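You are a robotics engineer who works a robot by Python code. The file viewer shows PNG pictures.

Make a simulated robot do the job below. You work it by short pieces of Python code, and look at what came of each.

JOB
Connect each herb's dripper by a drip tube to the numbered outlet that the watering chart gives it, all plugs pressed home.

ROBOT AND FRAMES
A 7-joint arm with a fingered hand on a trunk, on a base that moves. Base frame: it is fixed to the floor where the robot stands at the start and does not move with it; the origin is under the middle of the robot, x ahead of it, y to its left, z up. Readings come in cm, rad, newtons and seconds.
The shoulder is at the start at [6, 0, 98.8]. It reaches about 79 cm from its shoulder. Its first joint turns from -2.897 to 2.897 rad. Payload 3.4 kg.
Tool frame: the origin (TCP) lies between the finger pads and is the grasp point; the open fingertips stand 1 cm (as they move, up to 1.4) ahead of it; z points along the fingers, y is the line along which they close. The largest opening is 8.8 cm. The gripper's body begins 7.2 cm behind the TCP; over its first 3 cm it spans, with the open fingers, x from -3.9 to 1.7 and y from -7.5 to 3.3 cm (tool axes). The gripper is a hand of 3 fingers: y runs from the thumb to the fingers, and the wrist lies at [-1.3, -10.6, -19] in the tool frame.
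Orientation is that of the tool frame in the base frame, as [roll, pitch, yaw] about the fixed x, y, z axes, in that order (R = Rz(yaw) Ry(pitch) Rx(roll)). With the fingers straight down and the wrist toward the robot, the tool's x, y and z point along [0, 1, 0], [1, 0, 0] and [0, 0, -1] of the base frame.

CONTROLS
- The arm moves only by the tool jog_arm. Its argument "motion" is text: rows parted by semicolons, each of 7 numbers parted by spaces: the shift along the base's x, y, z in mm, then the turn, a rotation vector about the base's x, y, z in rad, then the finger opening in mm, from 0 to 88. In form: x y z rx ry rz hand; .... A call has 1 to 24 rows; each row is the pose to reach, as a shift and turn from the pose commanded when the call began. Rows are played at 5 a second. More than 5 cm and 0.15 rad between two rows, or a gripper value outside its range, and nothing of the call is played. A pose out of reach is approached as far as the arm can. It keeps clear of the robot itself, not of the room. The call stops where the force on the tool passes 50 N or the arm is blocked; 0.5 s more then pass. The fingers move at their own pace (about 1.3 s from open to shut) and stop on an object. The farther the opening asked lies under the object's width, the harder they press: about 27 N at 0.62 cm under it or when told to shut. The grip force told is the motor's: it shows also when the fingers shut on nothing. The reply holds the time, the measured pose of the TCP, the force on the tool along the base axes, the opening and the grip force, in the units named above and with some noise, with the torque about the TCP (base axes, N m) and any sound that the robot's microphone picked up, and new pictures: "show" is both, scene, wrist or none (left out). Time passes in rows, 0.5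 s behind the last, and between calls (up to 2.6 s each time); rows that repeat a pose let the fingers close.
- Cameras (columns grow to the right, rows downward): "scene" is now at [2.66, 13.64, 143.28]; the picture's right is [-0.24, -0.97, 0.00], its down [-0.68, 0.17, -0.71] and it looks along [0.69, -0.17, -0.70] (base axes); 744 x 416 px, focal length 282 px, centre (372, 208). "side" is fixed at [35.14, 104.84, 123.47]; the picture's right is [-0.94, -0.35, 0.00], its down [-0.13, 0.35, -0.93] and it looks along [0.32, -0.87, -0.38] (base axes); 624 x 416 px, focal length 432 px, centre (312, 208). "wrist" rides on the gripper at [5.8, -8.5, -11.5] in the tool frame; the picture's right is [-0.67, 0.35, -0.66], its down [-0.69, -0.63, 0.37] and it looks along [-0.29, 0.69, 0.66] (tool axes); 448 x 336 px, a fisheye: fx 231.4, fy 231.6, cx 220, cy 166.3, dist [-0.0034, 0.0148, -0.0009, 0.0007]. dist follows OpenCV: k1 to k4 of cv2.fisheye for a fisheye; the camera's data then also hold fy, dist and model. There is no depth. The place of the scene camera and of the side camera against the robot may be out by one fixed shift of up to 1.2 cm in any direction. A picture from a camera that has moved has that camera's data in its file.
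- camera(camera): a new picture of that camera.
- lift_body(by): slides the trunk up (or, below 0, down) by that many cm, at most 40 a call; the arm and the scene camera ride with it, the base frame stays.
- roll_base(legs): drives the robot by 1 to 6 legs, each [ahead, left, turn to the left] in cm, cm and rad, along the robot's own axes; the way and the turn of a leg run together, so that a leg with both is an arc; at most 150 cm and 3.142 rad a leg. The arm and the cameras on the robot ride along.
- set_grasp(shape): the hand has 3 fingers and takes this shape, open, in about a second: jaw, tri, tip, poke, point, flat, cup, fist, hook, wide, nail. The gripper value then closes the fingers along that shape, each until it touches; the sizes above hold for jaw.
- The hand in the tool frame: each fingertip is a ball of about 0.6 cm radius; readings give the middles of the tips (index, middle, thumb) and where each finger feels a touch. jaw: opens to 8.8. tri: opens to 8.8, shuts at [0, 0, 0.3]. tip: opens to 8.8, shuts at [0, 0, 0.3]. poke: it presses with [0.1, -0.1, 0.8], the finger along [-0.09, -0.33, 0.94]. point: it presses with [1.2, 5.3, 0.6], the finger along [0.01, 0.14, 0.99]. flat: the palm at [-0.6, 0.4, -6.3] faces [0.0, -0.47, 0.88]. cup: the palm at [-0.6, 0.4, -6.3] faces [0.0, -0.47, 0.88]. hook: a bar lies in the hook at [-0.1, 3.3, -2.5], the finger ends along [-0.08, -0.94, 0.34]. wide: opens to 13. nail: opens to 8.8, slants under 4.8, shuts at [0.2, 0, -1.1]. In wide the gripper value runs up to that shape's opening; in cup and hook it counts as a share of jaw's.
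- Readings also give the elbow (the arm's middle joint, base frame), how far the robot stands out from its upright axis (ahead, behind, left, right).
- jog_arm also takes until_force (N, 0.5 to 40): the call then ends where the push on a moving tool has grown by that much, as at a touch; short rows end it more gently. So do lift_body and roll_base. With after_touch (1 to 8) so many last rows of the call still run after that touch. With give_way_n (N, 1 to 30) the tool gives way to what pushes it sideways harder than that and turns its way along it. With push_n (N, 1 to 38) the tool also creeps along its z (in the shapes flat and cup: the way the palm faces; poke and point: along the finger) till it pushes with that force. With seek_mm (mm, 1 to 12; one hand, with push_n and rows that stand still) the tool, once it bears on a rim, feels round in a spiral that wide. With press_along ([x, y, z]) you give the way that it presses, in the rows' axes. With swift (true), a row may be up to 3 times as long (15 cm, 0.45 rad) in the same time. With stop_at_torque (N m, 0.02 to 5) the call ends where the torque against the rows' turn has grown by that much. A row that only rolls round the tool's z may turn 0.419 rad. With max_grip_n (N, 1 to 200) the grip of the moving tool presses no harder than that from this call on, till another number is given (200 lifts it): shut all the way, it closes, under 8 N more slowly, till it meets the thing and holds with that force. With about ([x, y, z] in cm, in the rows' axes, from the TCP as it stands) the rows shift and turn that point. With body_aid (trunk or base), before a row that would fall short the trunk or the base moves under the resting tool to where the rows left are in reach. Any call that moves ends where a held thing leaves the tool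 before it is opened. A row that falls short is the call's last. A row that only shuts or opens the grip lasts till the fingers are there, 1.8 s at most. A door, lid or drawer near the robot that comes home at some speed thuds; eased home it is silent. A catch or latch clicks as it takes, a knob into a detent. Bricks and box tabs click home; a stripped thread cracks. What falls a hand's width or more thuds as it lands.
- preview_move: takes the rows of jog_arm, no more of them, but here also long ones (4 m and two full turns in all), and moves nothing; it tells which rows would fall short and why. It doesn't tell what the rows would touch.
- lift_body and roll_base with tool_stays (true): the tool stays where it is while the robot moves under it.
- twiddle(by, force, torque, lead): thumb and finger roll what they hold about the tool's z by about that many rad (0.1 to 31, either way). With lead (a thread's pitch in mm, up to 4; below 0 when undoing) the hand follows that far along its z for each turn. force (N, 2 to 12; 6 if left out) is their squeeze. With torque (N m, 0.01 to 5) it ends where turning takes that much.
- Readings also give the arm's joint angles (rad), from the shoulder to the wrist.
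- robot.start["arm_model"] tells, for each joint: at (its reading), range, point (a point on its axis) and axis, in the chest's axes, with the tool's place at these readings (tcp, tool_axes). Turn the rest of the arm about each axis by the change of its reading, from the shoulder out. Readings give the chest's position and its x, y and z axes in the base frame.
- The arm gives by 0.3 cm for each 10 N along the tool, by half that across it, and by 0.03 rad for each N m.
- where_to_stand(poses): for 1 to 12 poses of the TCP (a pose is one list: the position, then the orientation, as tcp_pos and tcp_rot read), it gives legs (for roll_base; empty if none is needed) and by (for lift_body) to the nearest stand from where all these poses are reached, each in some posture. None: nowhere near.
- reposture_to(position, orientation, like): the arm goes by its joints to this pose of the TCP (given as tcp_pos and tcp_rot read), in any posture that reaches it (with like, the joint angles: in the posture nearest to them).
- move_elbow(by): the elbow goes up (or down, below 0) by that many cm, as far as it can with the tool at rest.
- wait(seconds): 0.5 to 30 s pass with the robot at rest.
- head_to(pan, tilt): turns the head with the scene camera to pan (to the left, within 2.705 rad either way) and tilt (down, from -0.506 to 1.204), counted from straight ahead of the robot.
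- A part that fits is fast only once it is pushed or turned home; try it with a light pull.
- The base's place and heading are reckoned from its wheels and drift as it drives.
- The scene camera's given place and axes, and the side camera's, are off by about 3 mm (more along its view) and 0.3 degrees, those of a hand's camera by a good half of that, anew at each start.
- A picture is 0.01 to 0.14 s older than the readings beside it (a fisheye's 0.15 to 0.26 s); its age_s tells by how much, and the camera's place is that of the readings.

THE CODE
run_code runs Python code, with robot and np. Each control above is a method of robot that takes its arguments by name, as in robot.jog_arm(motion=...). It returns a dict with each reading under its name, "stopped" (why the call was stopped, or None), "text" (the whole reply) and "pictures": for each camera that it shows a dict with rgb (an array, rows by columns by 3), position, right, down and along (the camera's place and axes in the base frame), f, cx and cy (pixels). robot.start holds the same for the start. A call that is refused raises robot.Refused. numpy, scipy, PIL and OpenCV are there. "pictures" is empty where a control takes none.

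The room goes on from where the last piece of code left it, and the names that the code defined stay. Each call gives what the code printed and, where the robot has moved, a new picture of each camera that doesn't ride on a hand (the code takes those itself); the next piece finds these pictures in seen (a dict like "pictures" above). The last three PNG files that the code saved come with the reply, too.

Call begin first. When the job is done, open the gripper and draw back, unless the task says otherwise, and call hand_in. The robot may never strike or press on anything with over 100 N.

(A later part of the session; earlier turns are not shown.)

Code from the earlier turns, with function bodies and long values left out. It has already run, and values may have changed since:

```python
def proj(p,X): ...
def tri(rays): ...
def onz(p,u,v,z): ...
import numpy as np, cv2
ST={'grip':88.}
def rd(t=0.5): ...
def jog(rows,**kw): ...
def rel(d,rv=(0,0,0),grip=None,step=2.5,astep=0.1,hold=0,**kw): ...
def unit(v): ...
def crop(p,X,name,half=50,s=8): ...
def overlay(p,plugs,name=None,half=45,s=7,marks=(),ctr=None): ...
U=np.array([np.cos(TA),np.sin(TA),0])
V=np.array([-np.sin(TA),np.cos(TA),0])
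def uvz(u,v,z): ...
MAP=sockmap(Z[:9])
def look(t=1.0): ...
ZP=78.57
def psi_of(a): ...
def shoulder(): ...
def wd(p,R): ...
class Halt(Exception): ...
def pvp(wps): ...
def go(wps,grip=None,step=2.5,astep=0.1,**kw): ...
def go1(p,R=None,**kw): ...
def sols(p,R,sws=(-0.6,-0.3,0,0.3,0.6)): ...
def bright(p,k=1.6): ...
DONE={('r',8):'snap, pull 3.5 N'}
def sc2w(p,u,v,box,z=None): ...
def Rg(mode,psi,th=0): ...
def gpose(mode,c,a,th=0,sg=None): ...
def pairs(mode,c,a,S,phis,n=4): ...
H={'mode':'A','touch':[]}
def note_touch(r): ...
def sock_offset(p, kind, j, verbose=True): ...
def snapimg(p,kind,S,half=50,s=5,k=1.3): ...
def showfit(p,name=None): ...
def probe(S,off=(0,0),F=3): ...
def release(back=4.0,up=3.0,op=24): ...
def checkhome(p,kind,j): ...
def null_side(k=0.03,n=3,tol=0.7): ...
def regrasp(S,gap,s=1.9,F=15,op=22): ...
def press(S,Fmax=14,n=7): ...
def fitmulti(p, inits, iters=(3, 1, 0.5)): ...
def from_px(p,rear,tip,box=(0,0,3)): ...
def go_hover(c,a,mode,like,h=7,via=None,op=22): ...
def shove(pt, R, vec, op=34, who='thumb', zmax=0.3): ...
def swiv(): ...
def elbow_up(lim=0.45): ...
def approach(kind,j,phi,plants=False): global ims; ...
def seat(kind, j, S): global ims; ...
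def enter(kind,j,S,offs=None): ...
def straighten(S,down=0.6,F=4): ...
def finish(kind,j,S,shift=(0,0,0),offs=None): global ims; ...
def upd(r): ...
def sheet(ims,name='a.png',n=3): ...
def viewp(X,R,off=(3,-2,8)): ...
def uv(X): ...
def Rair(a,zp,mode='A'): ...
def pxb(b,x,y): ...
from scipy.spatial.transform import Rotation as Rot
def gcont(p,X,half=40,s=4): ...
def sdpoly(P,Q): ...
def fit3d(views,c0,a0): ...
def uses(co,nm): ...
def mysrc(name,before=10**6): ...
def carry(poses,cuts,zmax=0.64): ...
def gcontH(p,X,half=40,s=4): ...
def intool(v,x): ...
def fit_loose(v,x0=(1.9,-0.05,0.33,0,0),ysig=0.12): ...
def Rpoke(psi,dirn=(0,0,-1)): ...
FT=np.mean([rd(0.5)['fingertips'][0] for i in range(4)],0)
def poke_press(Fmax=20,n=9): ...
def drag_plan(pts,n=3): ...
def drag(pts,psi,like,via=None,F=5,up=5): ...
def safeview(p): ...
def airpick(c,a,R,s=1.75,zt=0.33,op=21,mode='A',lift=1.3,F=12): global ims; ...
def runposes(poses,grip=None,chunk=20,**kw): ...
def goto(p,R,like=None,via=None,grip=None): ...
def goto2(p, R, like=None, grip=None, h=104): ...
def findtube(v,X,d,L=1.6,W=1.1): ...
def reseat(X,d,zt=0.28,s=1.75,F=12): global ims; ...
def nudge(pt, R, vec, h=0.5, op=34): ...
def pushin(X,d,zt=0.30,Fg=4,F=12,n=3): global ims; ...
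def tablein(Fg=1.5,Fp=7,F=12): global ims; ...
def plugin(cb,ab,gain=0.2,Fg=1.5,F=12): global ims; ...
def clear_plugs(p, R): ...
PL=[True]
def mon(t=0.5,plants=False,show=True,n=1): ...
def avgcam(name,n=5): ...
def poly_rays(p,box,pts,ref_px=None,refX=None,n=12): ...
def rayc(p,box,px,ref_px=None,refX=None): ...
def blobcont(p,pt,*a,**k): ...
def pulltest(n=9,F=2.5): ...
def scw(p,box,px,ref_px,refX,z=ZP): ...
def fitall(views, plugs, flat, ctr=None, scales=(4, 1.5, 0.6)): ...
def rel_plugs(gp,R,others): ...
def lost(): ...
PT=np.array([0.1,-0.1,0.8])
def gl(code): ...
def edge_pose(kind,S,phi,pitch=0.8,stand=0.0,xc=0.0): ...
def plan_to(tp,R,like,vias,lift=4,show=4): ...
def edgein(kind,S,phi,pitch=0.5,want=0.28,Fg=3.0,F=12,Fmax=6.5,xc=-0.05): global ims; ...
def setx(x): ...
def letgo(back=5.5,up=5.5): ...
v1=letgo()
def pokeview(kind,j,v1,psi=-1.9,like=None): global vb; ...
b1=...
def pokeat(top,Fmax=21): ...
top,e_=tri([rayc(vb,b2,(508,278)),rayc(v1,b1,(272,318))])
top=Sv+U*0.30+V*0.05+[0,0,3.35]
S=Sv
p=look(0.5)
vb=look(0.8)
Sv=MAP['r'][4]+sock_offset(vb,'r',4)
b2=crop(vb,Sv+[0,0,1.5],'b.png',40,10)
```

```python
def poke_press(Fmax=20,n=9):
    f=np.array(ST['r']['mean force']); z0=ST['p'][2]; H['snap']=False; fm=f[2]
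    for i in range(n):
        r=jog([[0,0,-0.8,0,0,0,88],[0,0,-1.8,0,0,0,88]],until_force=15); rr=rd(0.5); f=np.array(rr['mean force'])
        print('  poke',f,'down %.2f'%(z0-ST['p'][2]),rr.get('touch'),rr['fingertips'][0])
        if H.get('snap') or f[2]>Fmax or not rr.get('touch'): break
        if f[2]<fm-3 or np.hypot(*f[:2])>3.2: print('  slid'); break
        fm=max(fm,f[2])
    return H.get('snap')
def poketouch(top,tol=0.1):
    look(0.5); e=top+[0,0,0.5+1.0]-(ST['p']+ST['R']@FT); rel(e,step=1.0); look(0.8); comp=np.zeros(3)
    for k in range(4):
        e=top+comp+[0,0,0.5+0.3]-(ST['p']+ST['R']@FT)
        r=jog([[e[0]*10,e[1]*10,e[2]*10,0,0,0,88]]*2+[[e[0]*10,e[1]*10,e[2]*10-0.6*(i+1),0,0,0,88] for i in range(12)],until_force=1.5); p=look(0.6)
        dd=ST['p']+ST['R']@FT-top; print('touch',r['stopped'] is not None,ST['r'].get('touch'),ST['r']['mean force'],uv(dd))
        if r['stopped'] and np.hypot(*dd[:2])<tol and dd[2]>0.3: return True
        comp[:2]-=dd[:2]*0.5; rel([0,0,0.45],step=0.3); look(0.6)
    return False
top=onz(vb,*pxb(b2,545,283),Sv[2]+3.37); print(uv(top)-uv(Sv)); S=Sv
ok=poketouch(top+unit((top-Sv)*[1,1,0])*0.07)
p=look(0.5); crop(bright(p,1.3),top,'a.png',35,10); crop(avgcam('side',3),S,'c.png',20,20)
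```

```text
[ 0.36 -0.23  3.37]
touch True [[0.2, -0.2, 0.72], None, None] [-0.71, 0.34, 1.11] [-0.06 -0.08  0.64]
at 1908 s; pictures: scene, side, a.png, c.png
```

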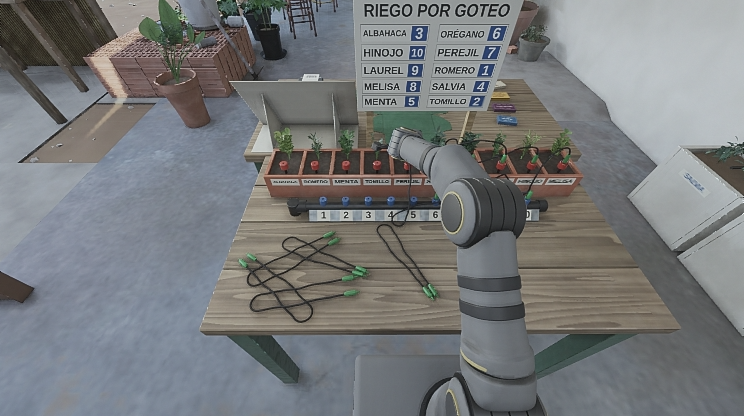

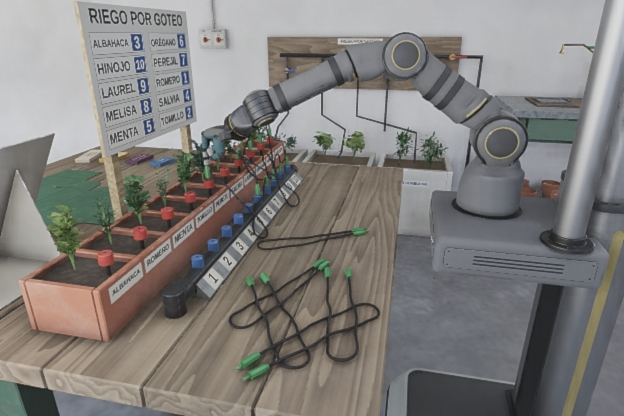

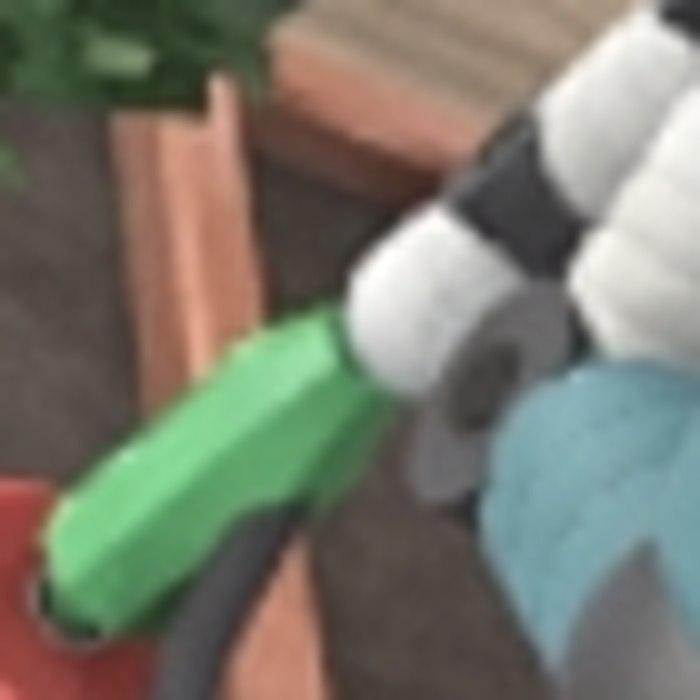

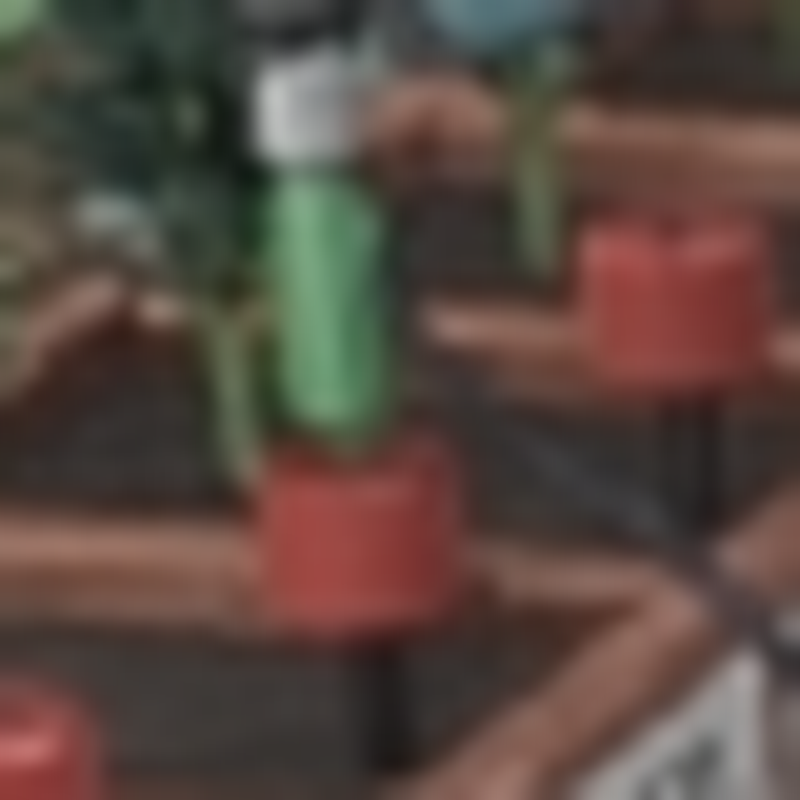

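```python
def poke_home(top,Sv,k=0.8):
    e=-(top-Sv)*[1,1,0]*k*10
    r=jog([[0,0,-0.8,0,0,0,88],[0,0,-1.5,0,0,0,88]]+[[e[0]*t,e[1]*t,-1.5-0.8*t,0,0,0,88] for t in (0.25,0.5,0.75,1,1)],until_force=9); look(0.6)
    print('drawn',ST['r']['mean force'],ST['r'].get('touch'),uv(ST['p']+ST['R']@FT)-uv(Sv))
    return poke_press(Fmax=20,n=8)
print(poke_home(top,Sv))
p=look(0.5); crop(bright(p,1.3),top,'a.png',35,10); crop(avgcam('side',3),S,'c.png',20,20)
```

```text
drawn [0.33, -0.99, 3.89] [[0.23, -0.29, 0.59], None, None] [ 0.05 -0.23  4.02]
  poke [ 0.21 -0.4   6.57] down 0.17 [[0.08, 0.12, 0.69], None, None] [0.22, 0.22, 0.29]
  poke [-0.3  -0.32  8.12] down 0.13 [[0.22, -0.08, 0.6], None, None] [0.12, -0.02, 0.29]
  poke [ 0.03 -0.61  9.49] down 0.10 [[0.25, -0.21, 0.6], None, None] [0.14, -0.06, 0.19]
  poke [ 0.35 -0.17 10.66] down 0.31 [[0.12, -0.06, 0.59], None, None] [0.16, -0.03, 0.33]
   ** heard snap 1916.8
  poke [ 1.32 -0.48  8.47] down 0.61 [[0.12, 0.05, 0.59], None, None] [0.23, 0.05, 0.24]
True
at 1918 s; pictures: scene, side, a.png, c.png
```

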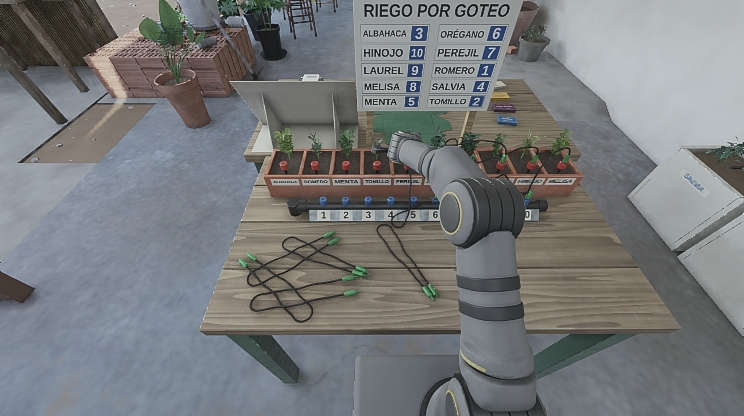

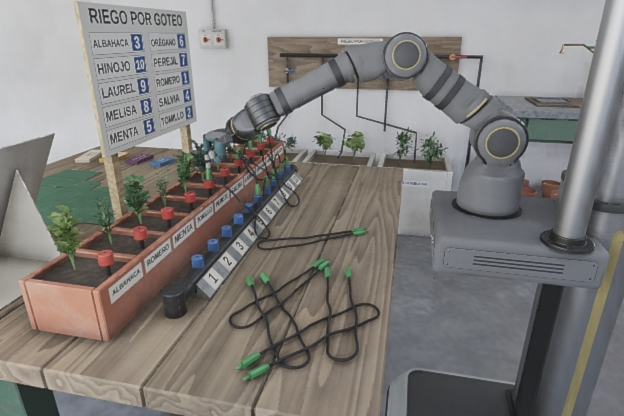

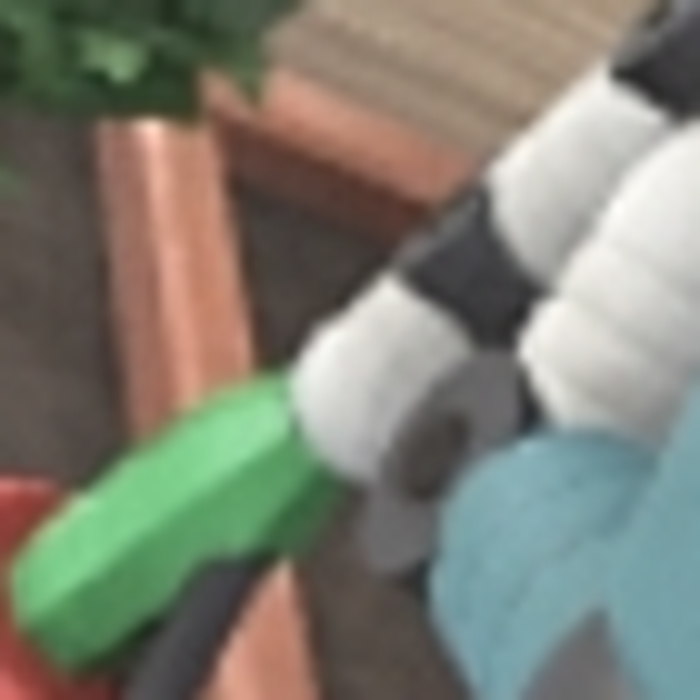

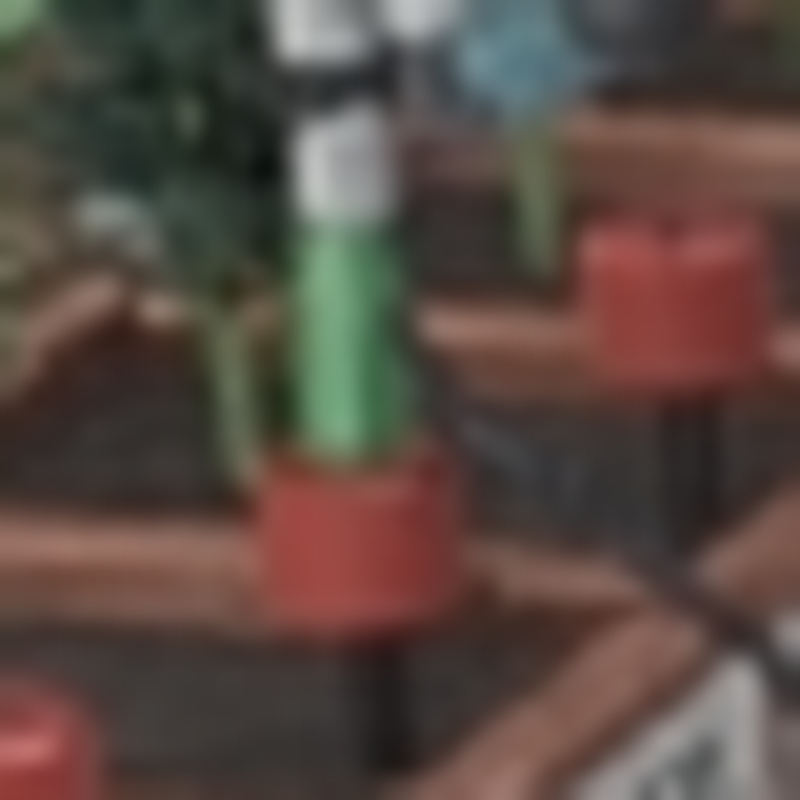

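```python
try:
    rel([0,0,5],step=1.5); p=look(); im=checkhome(p,'r',4); DONE[('r',4)]='snap (poke), gap %s'%H['gap']; ims=[im]
    S7=MAP['b'][6]; Rp=Rpoke(-1.9); hp=S7+[0,0,3.4+6]-Rp@PT-U*3.0
    go([(uvz(82,4,102),Rp),(hp+[0,0,7],Rp),(hp,Rp)]); v1=look(0.8); ims.append(checkhome(v1,'b',6)); ims.append(checkhome(v1,'b',5))
    crop(v1,S7+[0,0,1.5],'b.png',35,11); crop(avgcam('side',5),S7,'c.png',20,20)
except Halt as e: print('HALT',e)
sheet(ims,'a.png')
```

```text
gap of r 4 = -0.09
gap of b 6 = 0.04
gap of b 5 = 0.05
at 1925 s; pictures: scene, side, b.png, c.png, a.png
```

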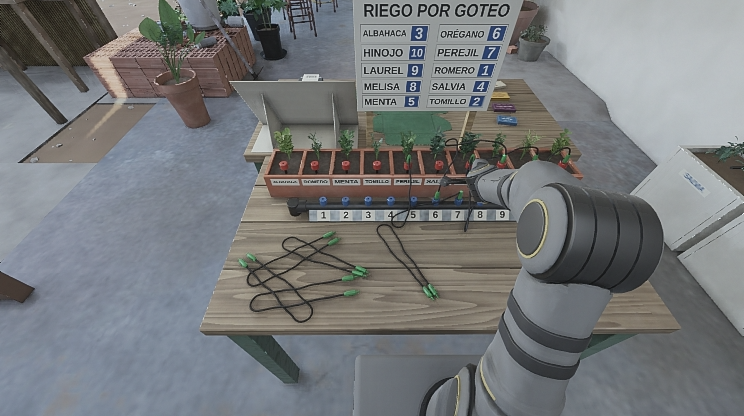

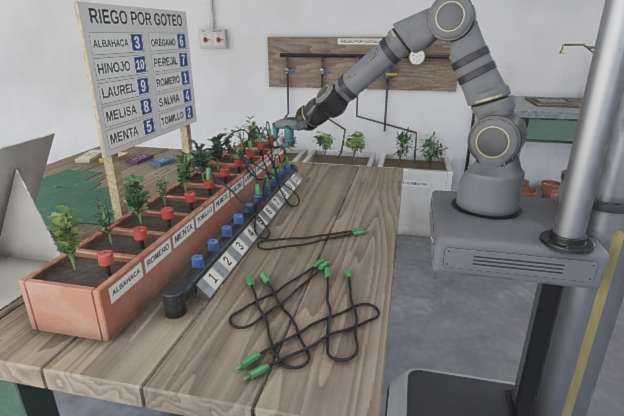

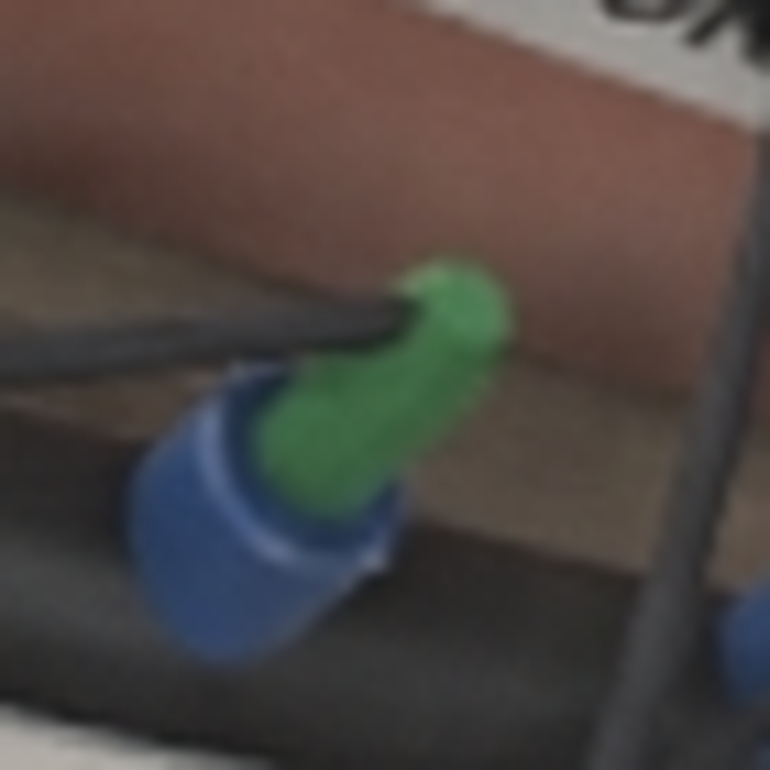

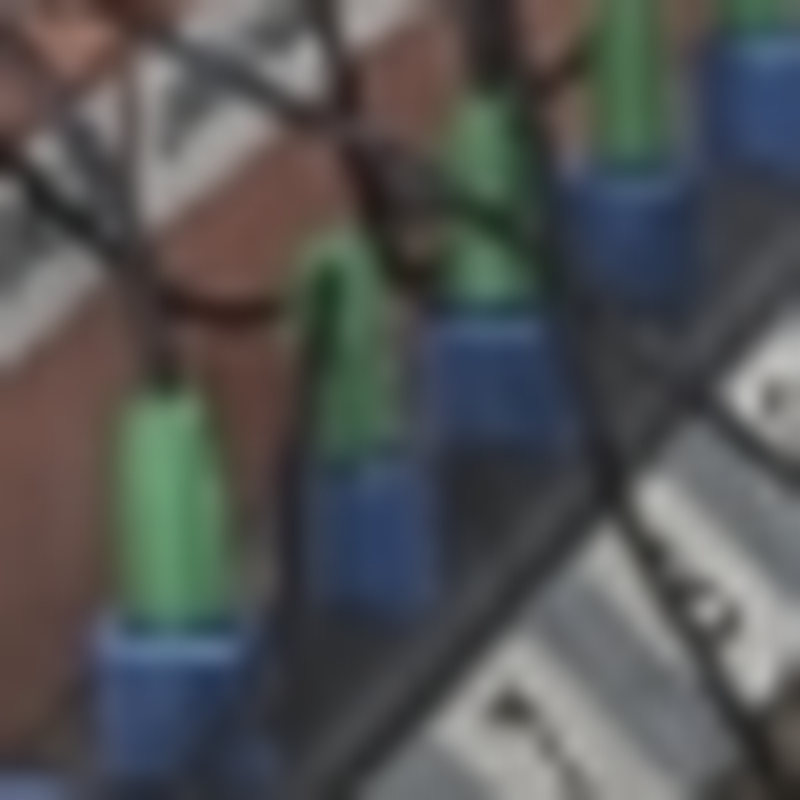

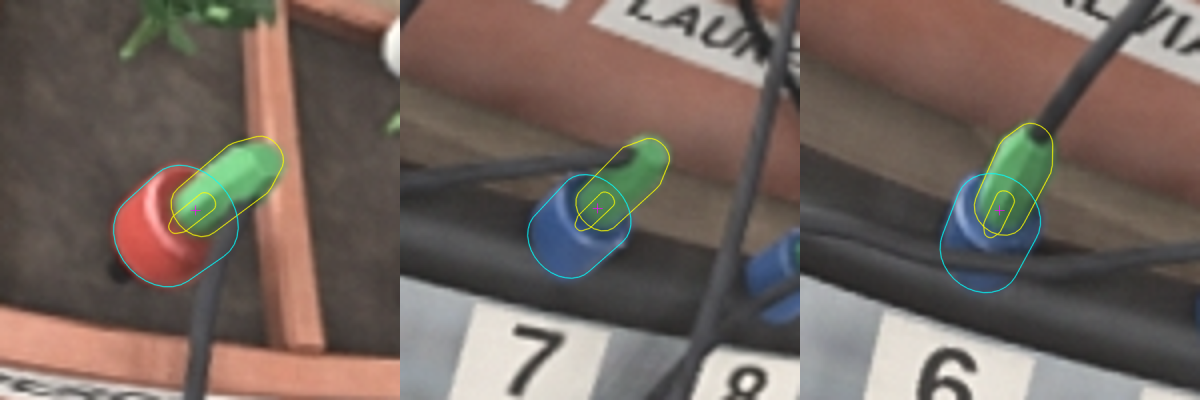

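```python
pc=avgcam('scene',3); bc=crop(pc,uvz(68,8,78),'c.png',60,7)
Sb4=MAP['b'][3]-[0,0,0.75]
try:
    X=uvz(58,2.5,78.5); Rp=Rpoke(-2.75); pv=viewp(X,Rp,(3,-2,8)); print(uv(pv),wd(pv,Rp),[(s[0],s[1]) for s in sols(pv,Rp,(0,))])
    v1=goto(pv,Rp,like=[2.2,-1.0,-0.6],via=uvz(72,-3,96)); v1=look(0.7); b1=crop(v1,X,'a.png',80,5.5)
except Halt as e: print('HALT',e)
```

```text
[54.21  2.2  86.41] 23.100773298038792 []
HALT no solution
at 1925 s; pictures: c.png
```

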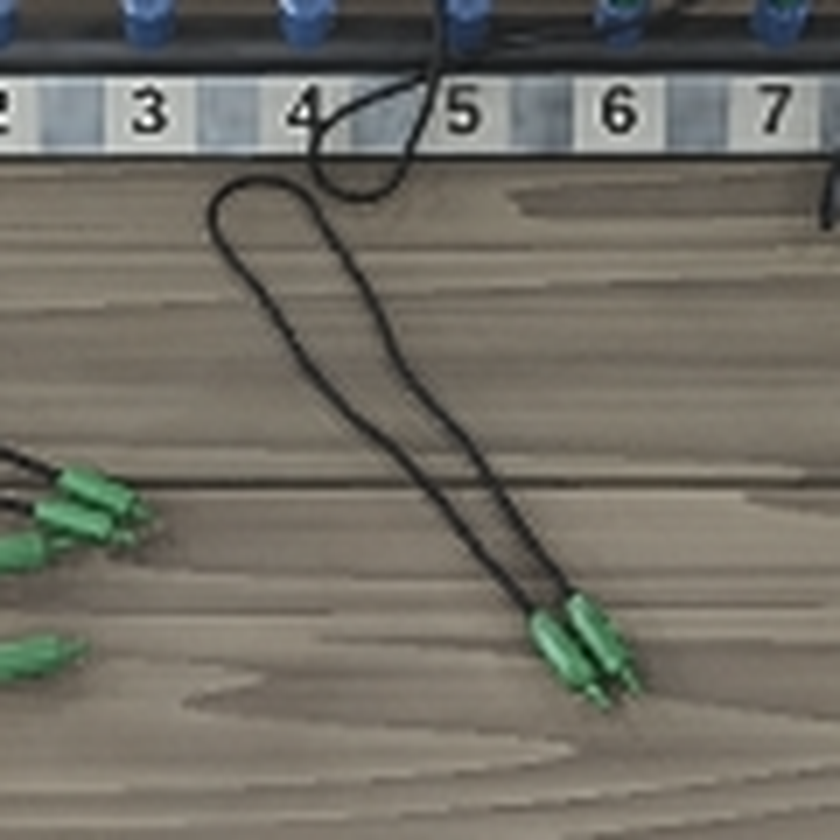

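```python
Sref=MAP['b'][3]-[0,0,1.0]; ref=(305,14)
f_=lambda px,z=ZP: scw(pc,bc,px,ref,Sref,z)
PA=(f_((540,615)),f_((608,708))); PB=(f_((575,597)),f_((640,695)))
aA=unit(PA[1]-PA[0]); cA=(PA[0]+PA[1])/2+aA*0.94; aB=unit(PB[1]-PB[0]); cB=(PB[0]+PB[1])/2+aB*0.94
print(uv(cA),psi_of(aA),uv(cB),psi_of(aB))
mid=(cA-aA*1.4+cB-aB*1.4)/2; am=unit(aA+aB); rt=np.cross([0,0,1],am)
pts=[f_((432,455),78.15),mid-am*3.5,mid,mid+rt*3.8]; print([uv(x_) for x_ in pts])
o=drag_plan(pts,n=5); print(ST['q'])
```

```text
[56.95  2.38 78.57] -2.511217933359376 [57.52  1.12 78.57] -2.5735747901310075
[array([66.58,  7.15, 78.15]), array([61.6 ,  3.98, 78.57]), array([58.48,  2.39, 78.57]), array([60.22, -1.  , 78.57])]
(np.float64(1.5444419518740902), np.float64(-3.1), array([-0.56,  0.64, -0.  ,  1.79,  2.35, -1.45, -0.48]), np.float64(0.35))
(np.float64(1.7258022379360431), np.float64(0.05), array([ 0.29,  0.61,  0.  ,  1.84,  0.98,  1.3 , -2.35]), np.float64(0.33))
(np.float64(1.8539973124604063), np.float64(2.85), array([-0.49,  0.78, -0.  ,  1.54,  2.54, -1.65, -0.42]), np.float64(0.32))
(np.float64(1.8789325425209031), np.float64(0.4), array([ 0.22,  0.76,  0.  ,  1.58,  0.78,  1.52, -2.38]), np.float64(0.33))
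(np.float64(2.0557628392454035), np.float64(-0.3), array([ 0.33,  0.46,  0.  ,  2.1 ,  1.24,  1.08, -2.37]), np.float64(0.25))
[ 0.34  0.35  0.16  1.94  0.98 -0.23 -0.8 ]
at 1925 s; pictures: none, as the robot has not moved
```

```python
try:
    Rp=Rpoke(-3.1); hp=mid+am*2.5+[0,0,6]-Rp@FT; print(wd(hp,Rp))
    v1=goto(hp,Rp,like=[2.35,-1.45,-0.48],via=uvz(72,-3,96)); v1=look(0.7)
    (cA,aA),(cB,aB)=fitmulti(v1,[(cA,aA),(cB,aB)],iters=(8,3,1,0.5))
    im=overlay(bright(v1,1.3),[(cA,aA),(cB,aB)],'a.png',half=110,s=4,ctr=mid-am*2); u_=proj(v1,mid-am*2); b1=(int(u_[0])-110,int(u_[1])-110,4)
except Halt as e: print('HALT',e)
```

```text
29.69082882410527
goto q [-0.57  0.41 -0.    2.31  2.31 -1.25 -0.26] 0 0.26
travel rows 18 clear 8.4 end [55.43  8.53 84.78]
multi [([56.04, 9.63], -2.46), ([56.78, 8.33], -2.52)] 0.15
at 1931 s; pictures: scene, side, a.png
```

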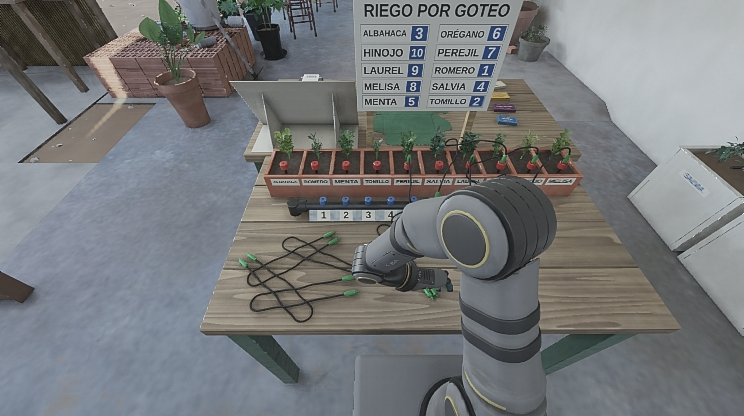

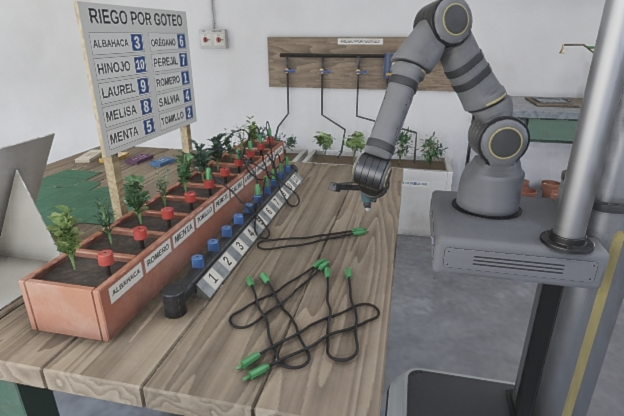

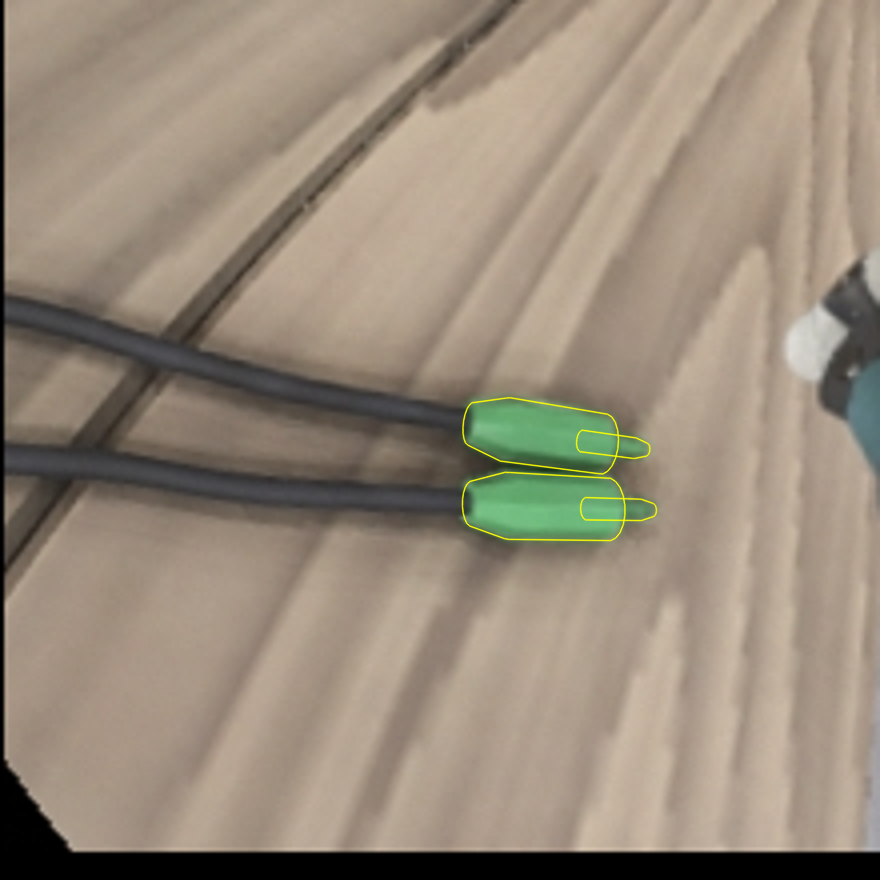

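```python
mid=(cA-aA*1.6+cB-aB*1.6)/2; am=unit(aA+aB); rt=np.cross([0,0,1],am)
pts=[sc2w(v1,200,424,b1,78.15),sc2w(v1,400,452,b1,78.15),mid,mid+rt*4.0]; print([uv(x_) for x_ in pts])
try:
    im=drag(pts,-3.1,[2.35,-1.45,-0.48]); 
    go1(mid+am*2.5+rt*1.5+[0,0,7]-Rp@FT,Rp); v1=look(0.8); b1=crop(v1,mid+rt*1.5,'a.png',90,5); sheet([im],'b.png')
except Halt as e: print('HALT',e)
```

```text
[array([64.07,  5.71, 78.15]), array([60.85,  3.75, 78.15]), array([58.47,  2.65, 78.57]), array([60.49, -0.8 , 78.57])]
goto q [-0.56  0.62 -0.    1.92  2.34 -1.37 -0.4 ] 0 0.52
travel rows 20 clear 7.9 end [62.63 13.93 84.81]
touch dz -0.24 [[0.1, -0.05, 0.75], None, None] [0.47, 0.22, 1.69]
[60.89  3.67 78.67] [0.07, 0.21, 0.14] None
[58.33  2.67 78.41] [0.35, -0.02, 0.98] None
[60.55 -0.72 78.61] [0.19, -0.4, -0.38] None
at 1954 s; pictures: scene, side, a.png, b.png
```

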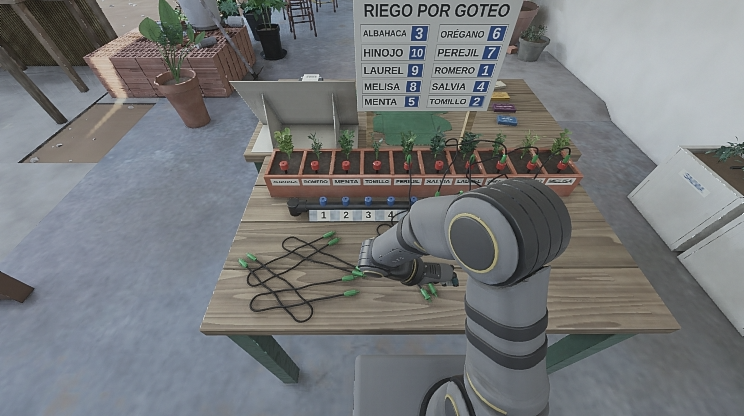

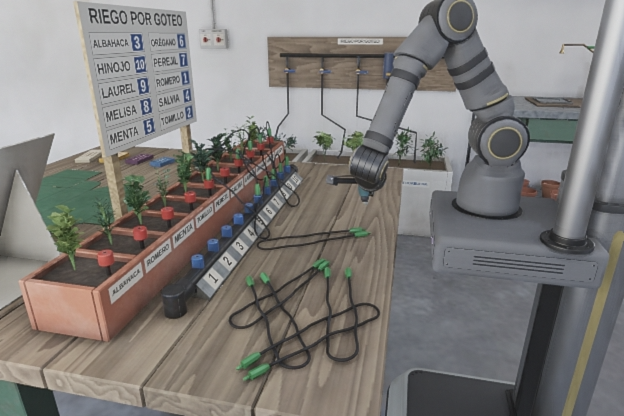

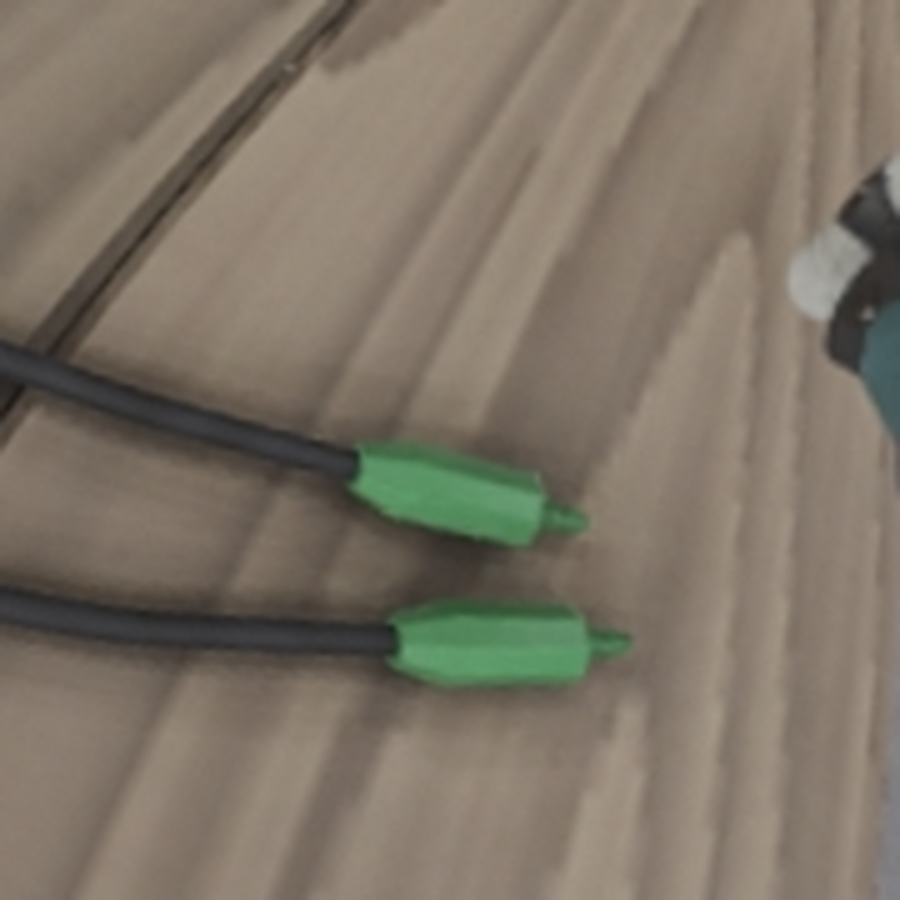

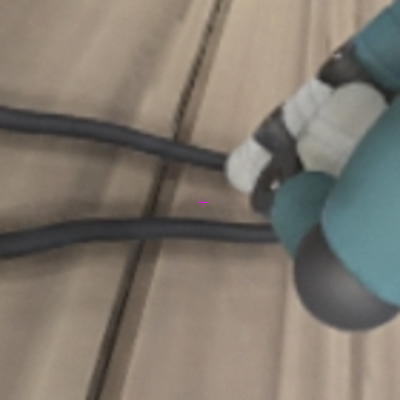

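```python
def pick3(c,a,op=20,F0=10,others=(),sg=None,push=2.5,dzmax=0.33,refit=True):
    global ims
    gp,R=gpose('A',c,a,0,sg); c0,a0=c.copy(),a.copy()
    go1(gp+[0,0,1.0],R,grip=op,step=1.5); p=look()
    if refit:
        c1,a1=fitmulti(p,[(c,a)]+list(others),iters=(2,1,0.5))[0]; e=c1-c0
        if np.linalg.norm(e)>0.6 or abs(psi_of(a1)-psi_of(a0))>0.15: ims=[overlay(bright(p,1.3),[(c1,a1)],half=50,s=6)]; sheet(ims,n=1); raise Halt('refit differs')
        c=c0+e-a0*(e@a0)*0.5
    gp,R=gpose('A',c,a,0,sg); d=gp-ST['p']; rv=Rot.from_matrix(R@ST['R'].T).as_rotvec()
    r=jog([[d[0]*10,d[1]*10,-2,*rv,op]]+[[d[0]*10,d[1]*10,-2-0.8*(i+1),*rv,op] for i in range(18)],until_force=2.5); t1=r.get('touch')
    p=look(0.5); dz=ST['p'][2]-gp[2]; t2=ST['r'].get('touch')
    ontable=any(x is not None and x[2]>0.85 for t in (t1,t2) if t for x in t)
    if not ontable:
        r=jog([[0,0,0,0,0,0,op]]*4,push_n=2); t1=r.get('touch'); p=look(0.5); dz=ST['p'][2]-gp[2]; t2=ST['r'].get('touch')
        ontable=any(x is not None and x[2]>0.85 for t in (t1,t2) if t for x in t)
    c_t=(c-p['tp'])@p['tR']; print('down dz %.2f'%dz,'tool',c_t,ST['r']['mean force'],t1,t2); ims=[overlay(bright(p,1.4),[(c,a)],half=36,s=5,ctr=p['tp']+p['tR']@[0.6,0,0.3])]
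    if dz>dzmax or not ontable: sheet(ims,n=1); raise Halt('fingers stand on something')
    r=jog([[0,0,0,0,0,0,op]]*2+[[0,0,0,0,0,0,0]]*4,max_grip_n=F0,push_n=push); print('shut',r['width'],r['grip_force'],r.get('touch'),r['stopped'])
    if r['width']>1.3: sheet(ims,n=1); raise Halt('did not shut')
    H.update(mode='A',touch=[],x=np.array([abs(c_t[0]),-0.12,0.4,0.04,0.0]),snap=False)
    r=rel([0,0,1.4],step=0.6); note_touch(r); mon(0.5); lost(); mon(0.5,n=2)
    return c,a
PL[0]=False
PA=from_px(v1,(395,640),(630,640),b1); PB=from_px(v1,(355,463),(588,522),b1)
(cA,aA),(cB,aB)=fitmulti(v1,[PA,PB]); print(np.linalg.norm(cA-aA*1.7-cB+aB*1.7))
out=pairs('A',cA,aA,MAP['b'][3],[0.15,0.0,0.3])
try:
    rel([0,0,4]+U*3); robot.set_grasp(shape='jaw'); ST['grip']=88; jog([[0,0,0,0,0,0,22]]*3); look(0.5); print(ST['r']['fingertips'])
except Halt as e: print('HALT',e)
```

```text
multi [([55.39, 10.36], -2.51), ([57.01, 8.71], -2.65)] 0.15
2.557955156022463
A 2.92 phi 0.15 g [-0.46  0.35 -0.    2.51  1.88 -0.68 -0.46] 0 i [-0.45  1.07 -0.    1.69  0.98 -1.35  1.25]
A 3.02 phi 0.15 g [ 0.35  0.49  0.79  2.51  1.65 -0.98 -0.38] 0.35 i [-0.45  1.07 -0.    1.69  0.98 -1.35  1.25]
A 3.04 phi 0.0 g [-0.46  0.35 -0.    2.51  1.88 -0.68 -0.46] 0 i [-0.5   1.12 -0.    1.56  1.18 -1.38  1.14]
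A 3.13 phi 0.0 g [ 0.35  0.49  0.79  2.51  1.65 -0.98 -0.38] 0.35 i [-0.5   1.12 -0.    1.56  1.18 -1.38  1.14]
wd grasp 24.6 24.4 ins [43.6, 46.0, 41.8]
[[0.44, 1.69, 0.28], [-0.91, 1.66, 0.34], [-0.03, -1.78, 0.19]]
at 1960 s; pictures: scene, side
```

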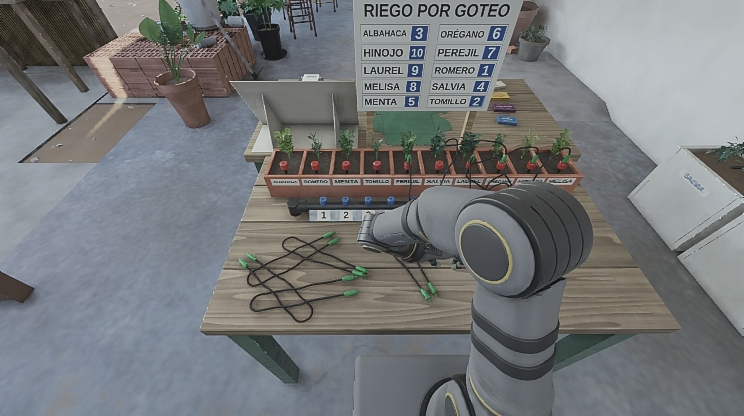

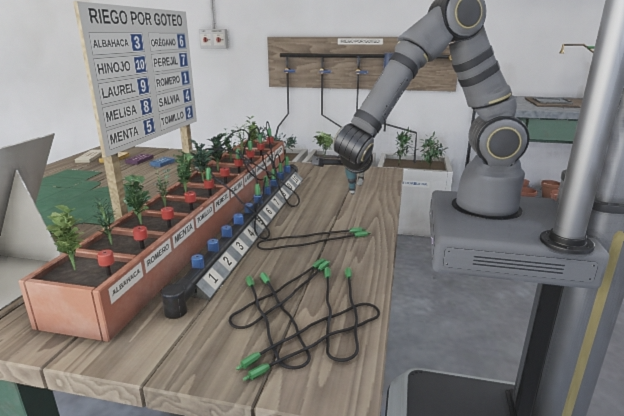

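```python
try:
    upd(robot.lift_body(by=6,tool_stays=True)); look(0.5); print(shoulder())
    R=Rg('A',psi_of(aA)); hp=cA+aA*1.0+[0,0,4]; print(wd(hp,R),pvp([(hp,R),gpose('A',cA,aA)]))
    go1(hp,R,grip=19); v1=look(0.8); (cA,aA),(cB,aB)=fitmulti(v1,[(cA,aA),(cB,aB)]); overlay(bright(v1,1.3),[(cA,aA),(cB,aB)],'b.png',half=70,s=4)
    gp,R=gpose('A',cA,aA); rel_plugs(gp,R,[(cB,aB)])
    rt=np.cross([0,0,1],aA)
    c,a=pick3(cA-rt*0.12,aA,op=19,others=[(cB,aB)],refit=False)
except Halt as e: print('HALT',e)
sheet(ims+[showfit(ST['w'])],'a.png')
```

```text
[ 29.5    5.88 109.05]
22.55856429875031 would fall short: row 4 (row 4: joint 4 at its end (1 is at the shoulder); short by 0.6 cm and 0.052 rad; another posture of the arm reaches the last pose; with body_aid the robot looks for a place from which the rows are in reach)
multi [([55.42, 10.26], -2.5), ([57.09, 8.61], -2.66)] 0.19
   tip [-2.31  2.07  0.3 ] face [-1.25  2.24  0.3 ] rear [1.68 2.68 0.3 ]
down dz 0.51 tool [-1.6  -0.01  0.81] [0.14, 0.05, 0.72] [None, [-1.03, 2.83, 0.21], None] [None, [-0.97, 2.93, 0.21], None]
HALT fingers stand on something
at 1971 s; pictures: scene, side, b.png, a.png
```

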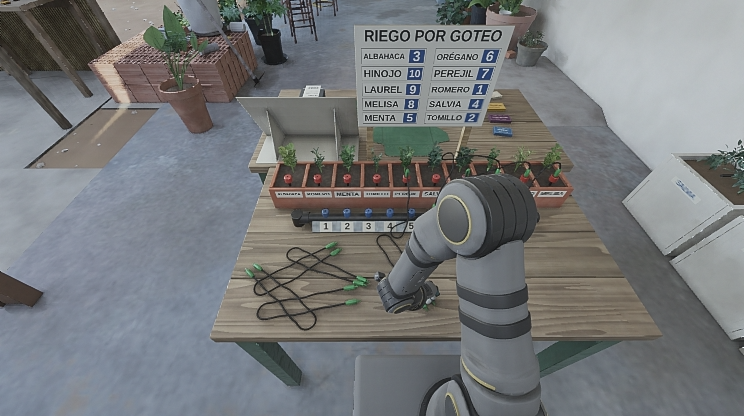

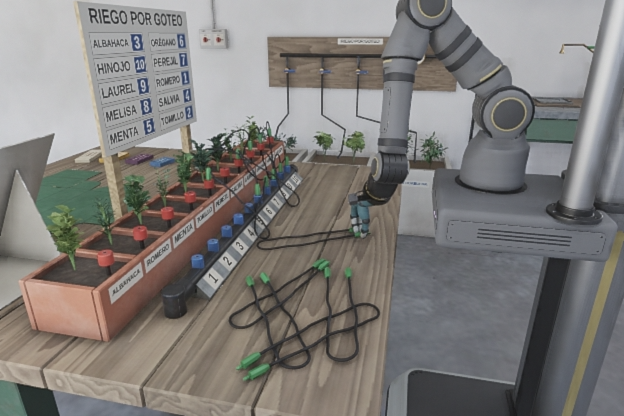

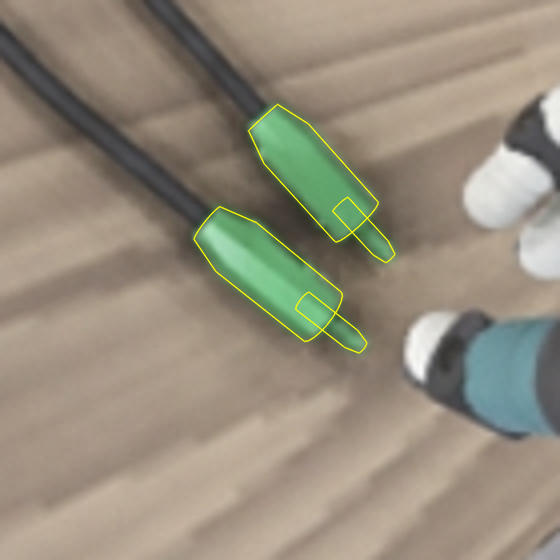

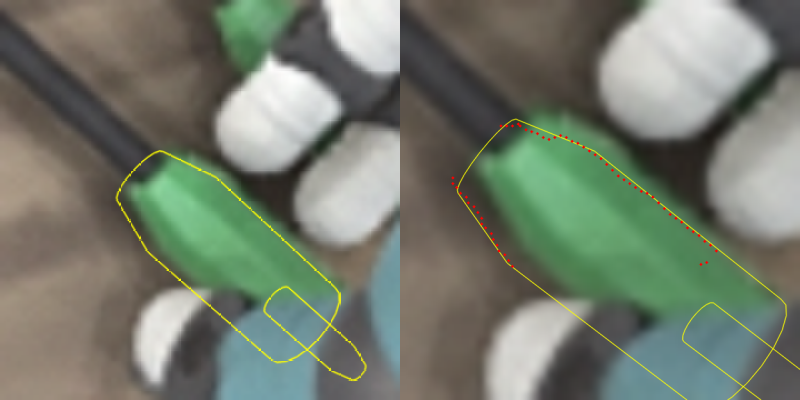

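```python
def pick4(c,a,yoff=0.0,op=20,F0=10,others=(),push=2.5,dzmax=0.33,refit=True):
    # come down with the hand shifted by yoff along its y, slide to the middle, shut
    global ims
    gp,R=gpose('A',c,a); c0,a0=c.copy(),a.copy()
    go1(gp+R[:,1]*yoff+[0,0,1.3],R,grip=op,step=1.5); p=look()
    if refit:
        c1,a1=fitmulti(p,[(c,a)]+list(others),iters=(2,1,0.5))[0]; e=c1-c0
        if np.linalg.norm(e)>0.6 or abs(psi_of(a1)-psi_of(a0))>0.15: ims=[overlay(bright(p,1.3),[(c1,a1)],half=50,s=6)]; sheet(ims,n=1); raise Halt('refit differs')
        c=c0+(e-a0*(e@a0)*0.5)*0.7
    gp,R=gpose('A',c,a); d=gp+R[:,1]*yoff-ST['p']; rv=Rot.from_matrix(R@ST['R'].T).as_rotvec()
    r=jog([[d[0]*10,d[1]*10,-2,*rv,op]]*2+[[d[0]*10,d[1]*10,-2-0.8*(i+1),*rv,op] for i in range(21)],until_force=2.5); t1=r.get('touch')
    p=look(0.5); dz=ST['p'][2]-gp[2]; t2=ST['r'].get('touch')
    ont=lambda: any(x is not None and x[2]>0.85 for t in (t1,t2) if t for x in t)
    if not ont() or dz>dzmax:
        r=jog([[0,0,0,0,0,0,op]]*4,push_n=2.5); t1=r.get('touch'); p=look(0.5); dz=ST['p'][2]-gp[2]; t2=ST['r'].get('touch')
    c_t=(c-p['tp'])@p['tR']; print('down dz %.2f'%dz,'tool',c_t,ST['r']['mean force'],t1,t2); ims=[overlay(bright(p,1.4),[(c,a)],half=36,s=5,ctr=p['tp']+p['tR']@[0.6,0,0.3])]
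    if dz>dzmax or not ont(): sheet(ims,n=1); raise Halt('fingers stand on something')
    if abs(c_t[1])>0.25:
        e=R[:,1]*(c_t[1]+0.05)*10; jog([[0,0,0.5,0,0,0,op],[e[0]/2,e[1]/2,0.5,0,0,0,op],[e[0],e[1],0.5,0,0,0,op],[e[0],e[1],0,0,0,0,op]]); p=look(0.5); c_t=(c-p['tp'])@p['tR']; print('slid',c_t,ST['r']['mean force'],ST['r'].get('touch'))
    r=jog([[0,0,0,0,0,0,op]]*2+[[0,0,0,0,0,0,0]]*4,max_grip_n=F0,push_n=push); print('shut',r['width'],r['grip_force'],r.get('touch'),r['stopped'])
    if r['width']>1.3: sheet(ims,n=1); raise Halt('did not shut')
    H.update(mode='A',touch=[],x=np.array([abs(c_t[0]),-0.12,0.4,0.04,0.0]),snap=False)
    r=rel([0,0,1.4],step=0.6); note_touch(r); mon(0.5); lost(); mon(0.5,n=2)
    return c,a
try:
    rel([0,0,2.5],step=0.8); R=Rg('A',psi_of(aB)); hp=cB+aB*0.3+[0,0,3.3]; go1(hp,R,grip=20); v1=look(0.8)
    (cA,aA),(cB,aB)=fitmulti(v1,[(cA,aA),(cB,aB)]); overlay(bright(v1,1.3),[(cA,aA),(cB,aB)],'b.png',half=70,s=4)
    gp,R=gpose('A',cB,aB); rel_plugs(gp,R,[(cA,aA)]); yA=(R.T@(cA-aA*2.0-gp))[1]; yo=max(0,(yA-0.08)/2+1.65); print(yA,yo)
    c,a=pick4(cB,aB,yoff=yo,op=20,others=[(cA,aA)])
except Halt as e: print('HALT',e)
sheet(ims+[showfit(ST['w'])],'a.png')
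```

```text
multi [([55.34, 10.27], -2.51), ([57.38, 8.03], -2.6)] 0.14
   tip [-3.27 -2.96  0.3 ] face [-2.19 -3.06  0.3 ] rear [ 0.75 -3.34  0.3 ]
-3.245302472053498 0
multi [([57.42, 7.86], -2.59), ([55.36, 10.17], -2.51)] 0.18
down dz 0.08 tool [-1.66  0.05  0.39] [-0.28, -0.8, 2.02] [None, None, [0.32, -1.83, 1.0]] [None, None, [0.29, -1.93, 0.95]]
shut 0.75 9.9 [[0.57, 0.5, 0.21], [-0.88, 0.45, 0.26], [0.07, -1.04, 0.47]] None
t 1984 w 0.70 g 10.2 x [ 1.67 -0.15  0.39  0.08  0.02  0.18] tip [-2.74 -0.37  0.32] (0.18, 56, np.float64(-0.15), np.float64(0.12)) 
t 1985 w 0.71 g 9.9 x [ 1.68 -0.15  0.38  0.07  0.02  0.13] tip [-2.75 -0.33  0.33] (0.18, 57, np.float64(-0.15), np.float64(0.08))
at 1985 s; pictures: scene, side, b.png, a.png
```

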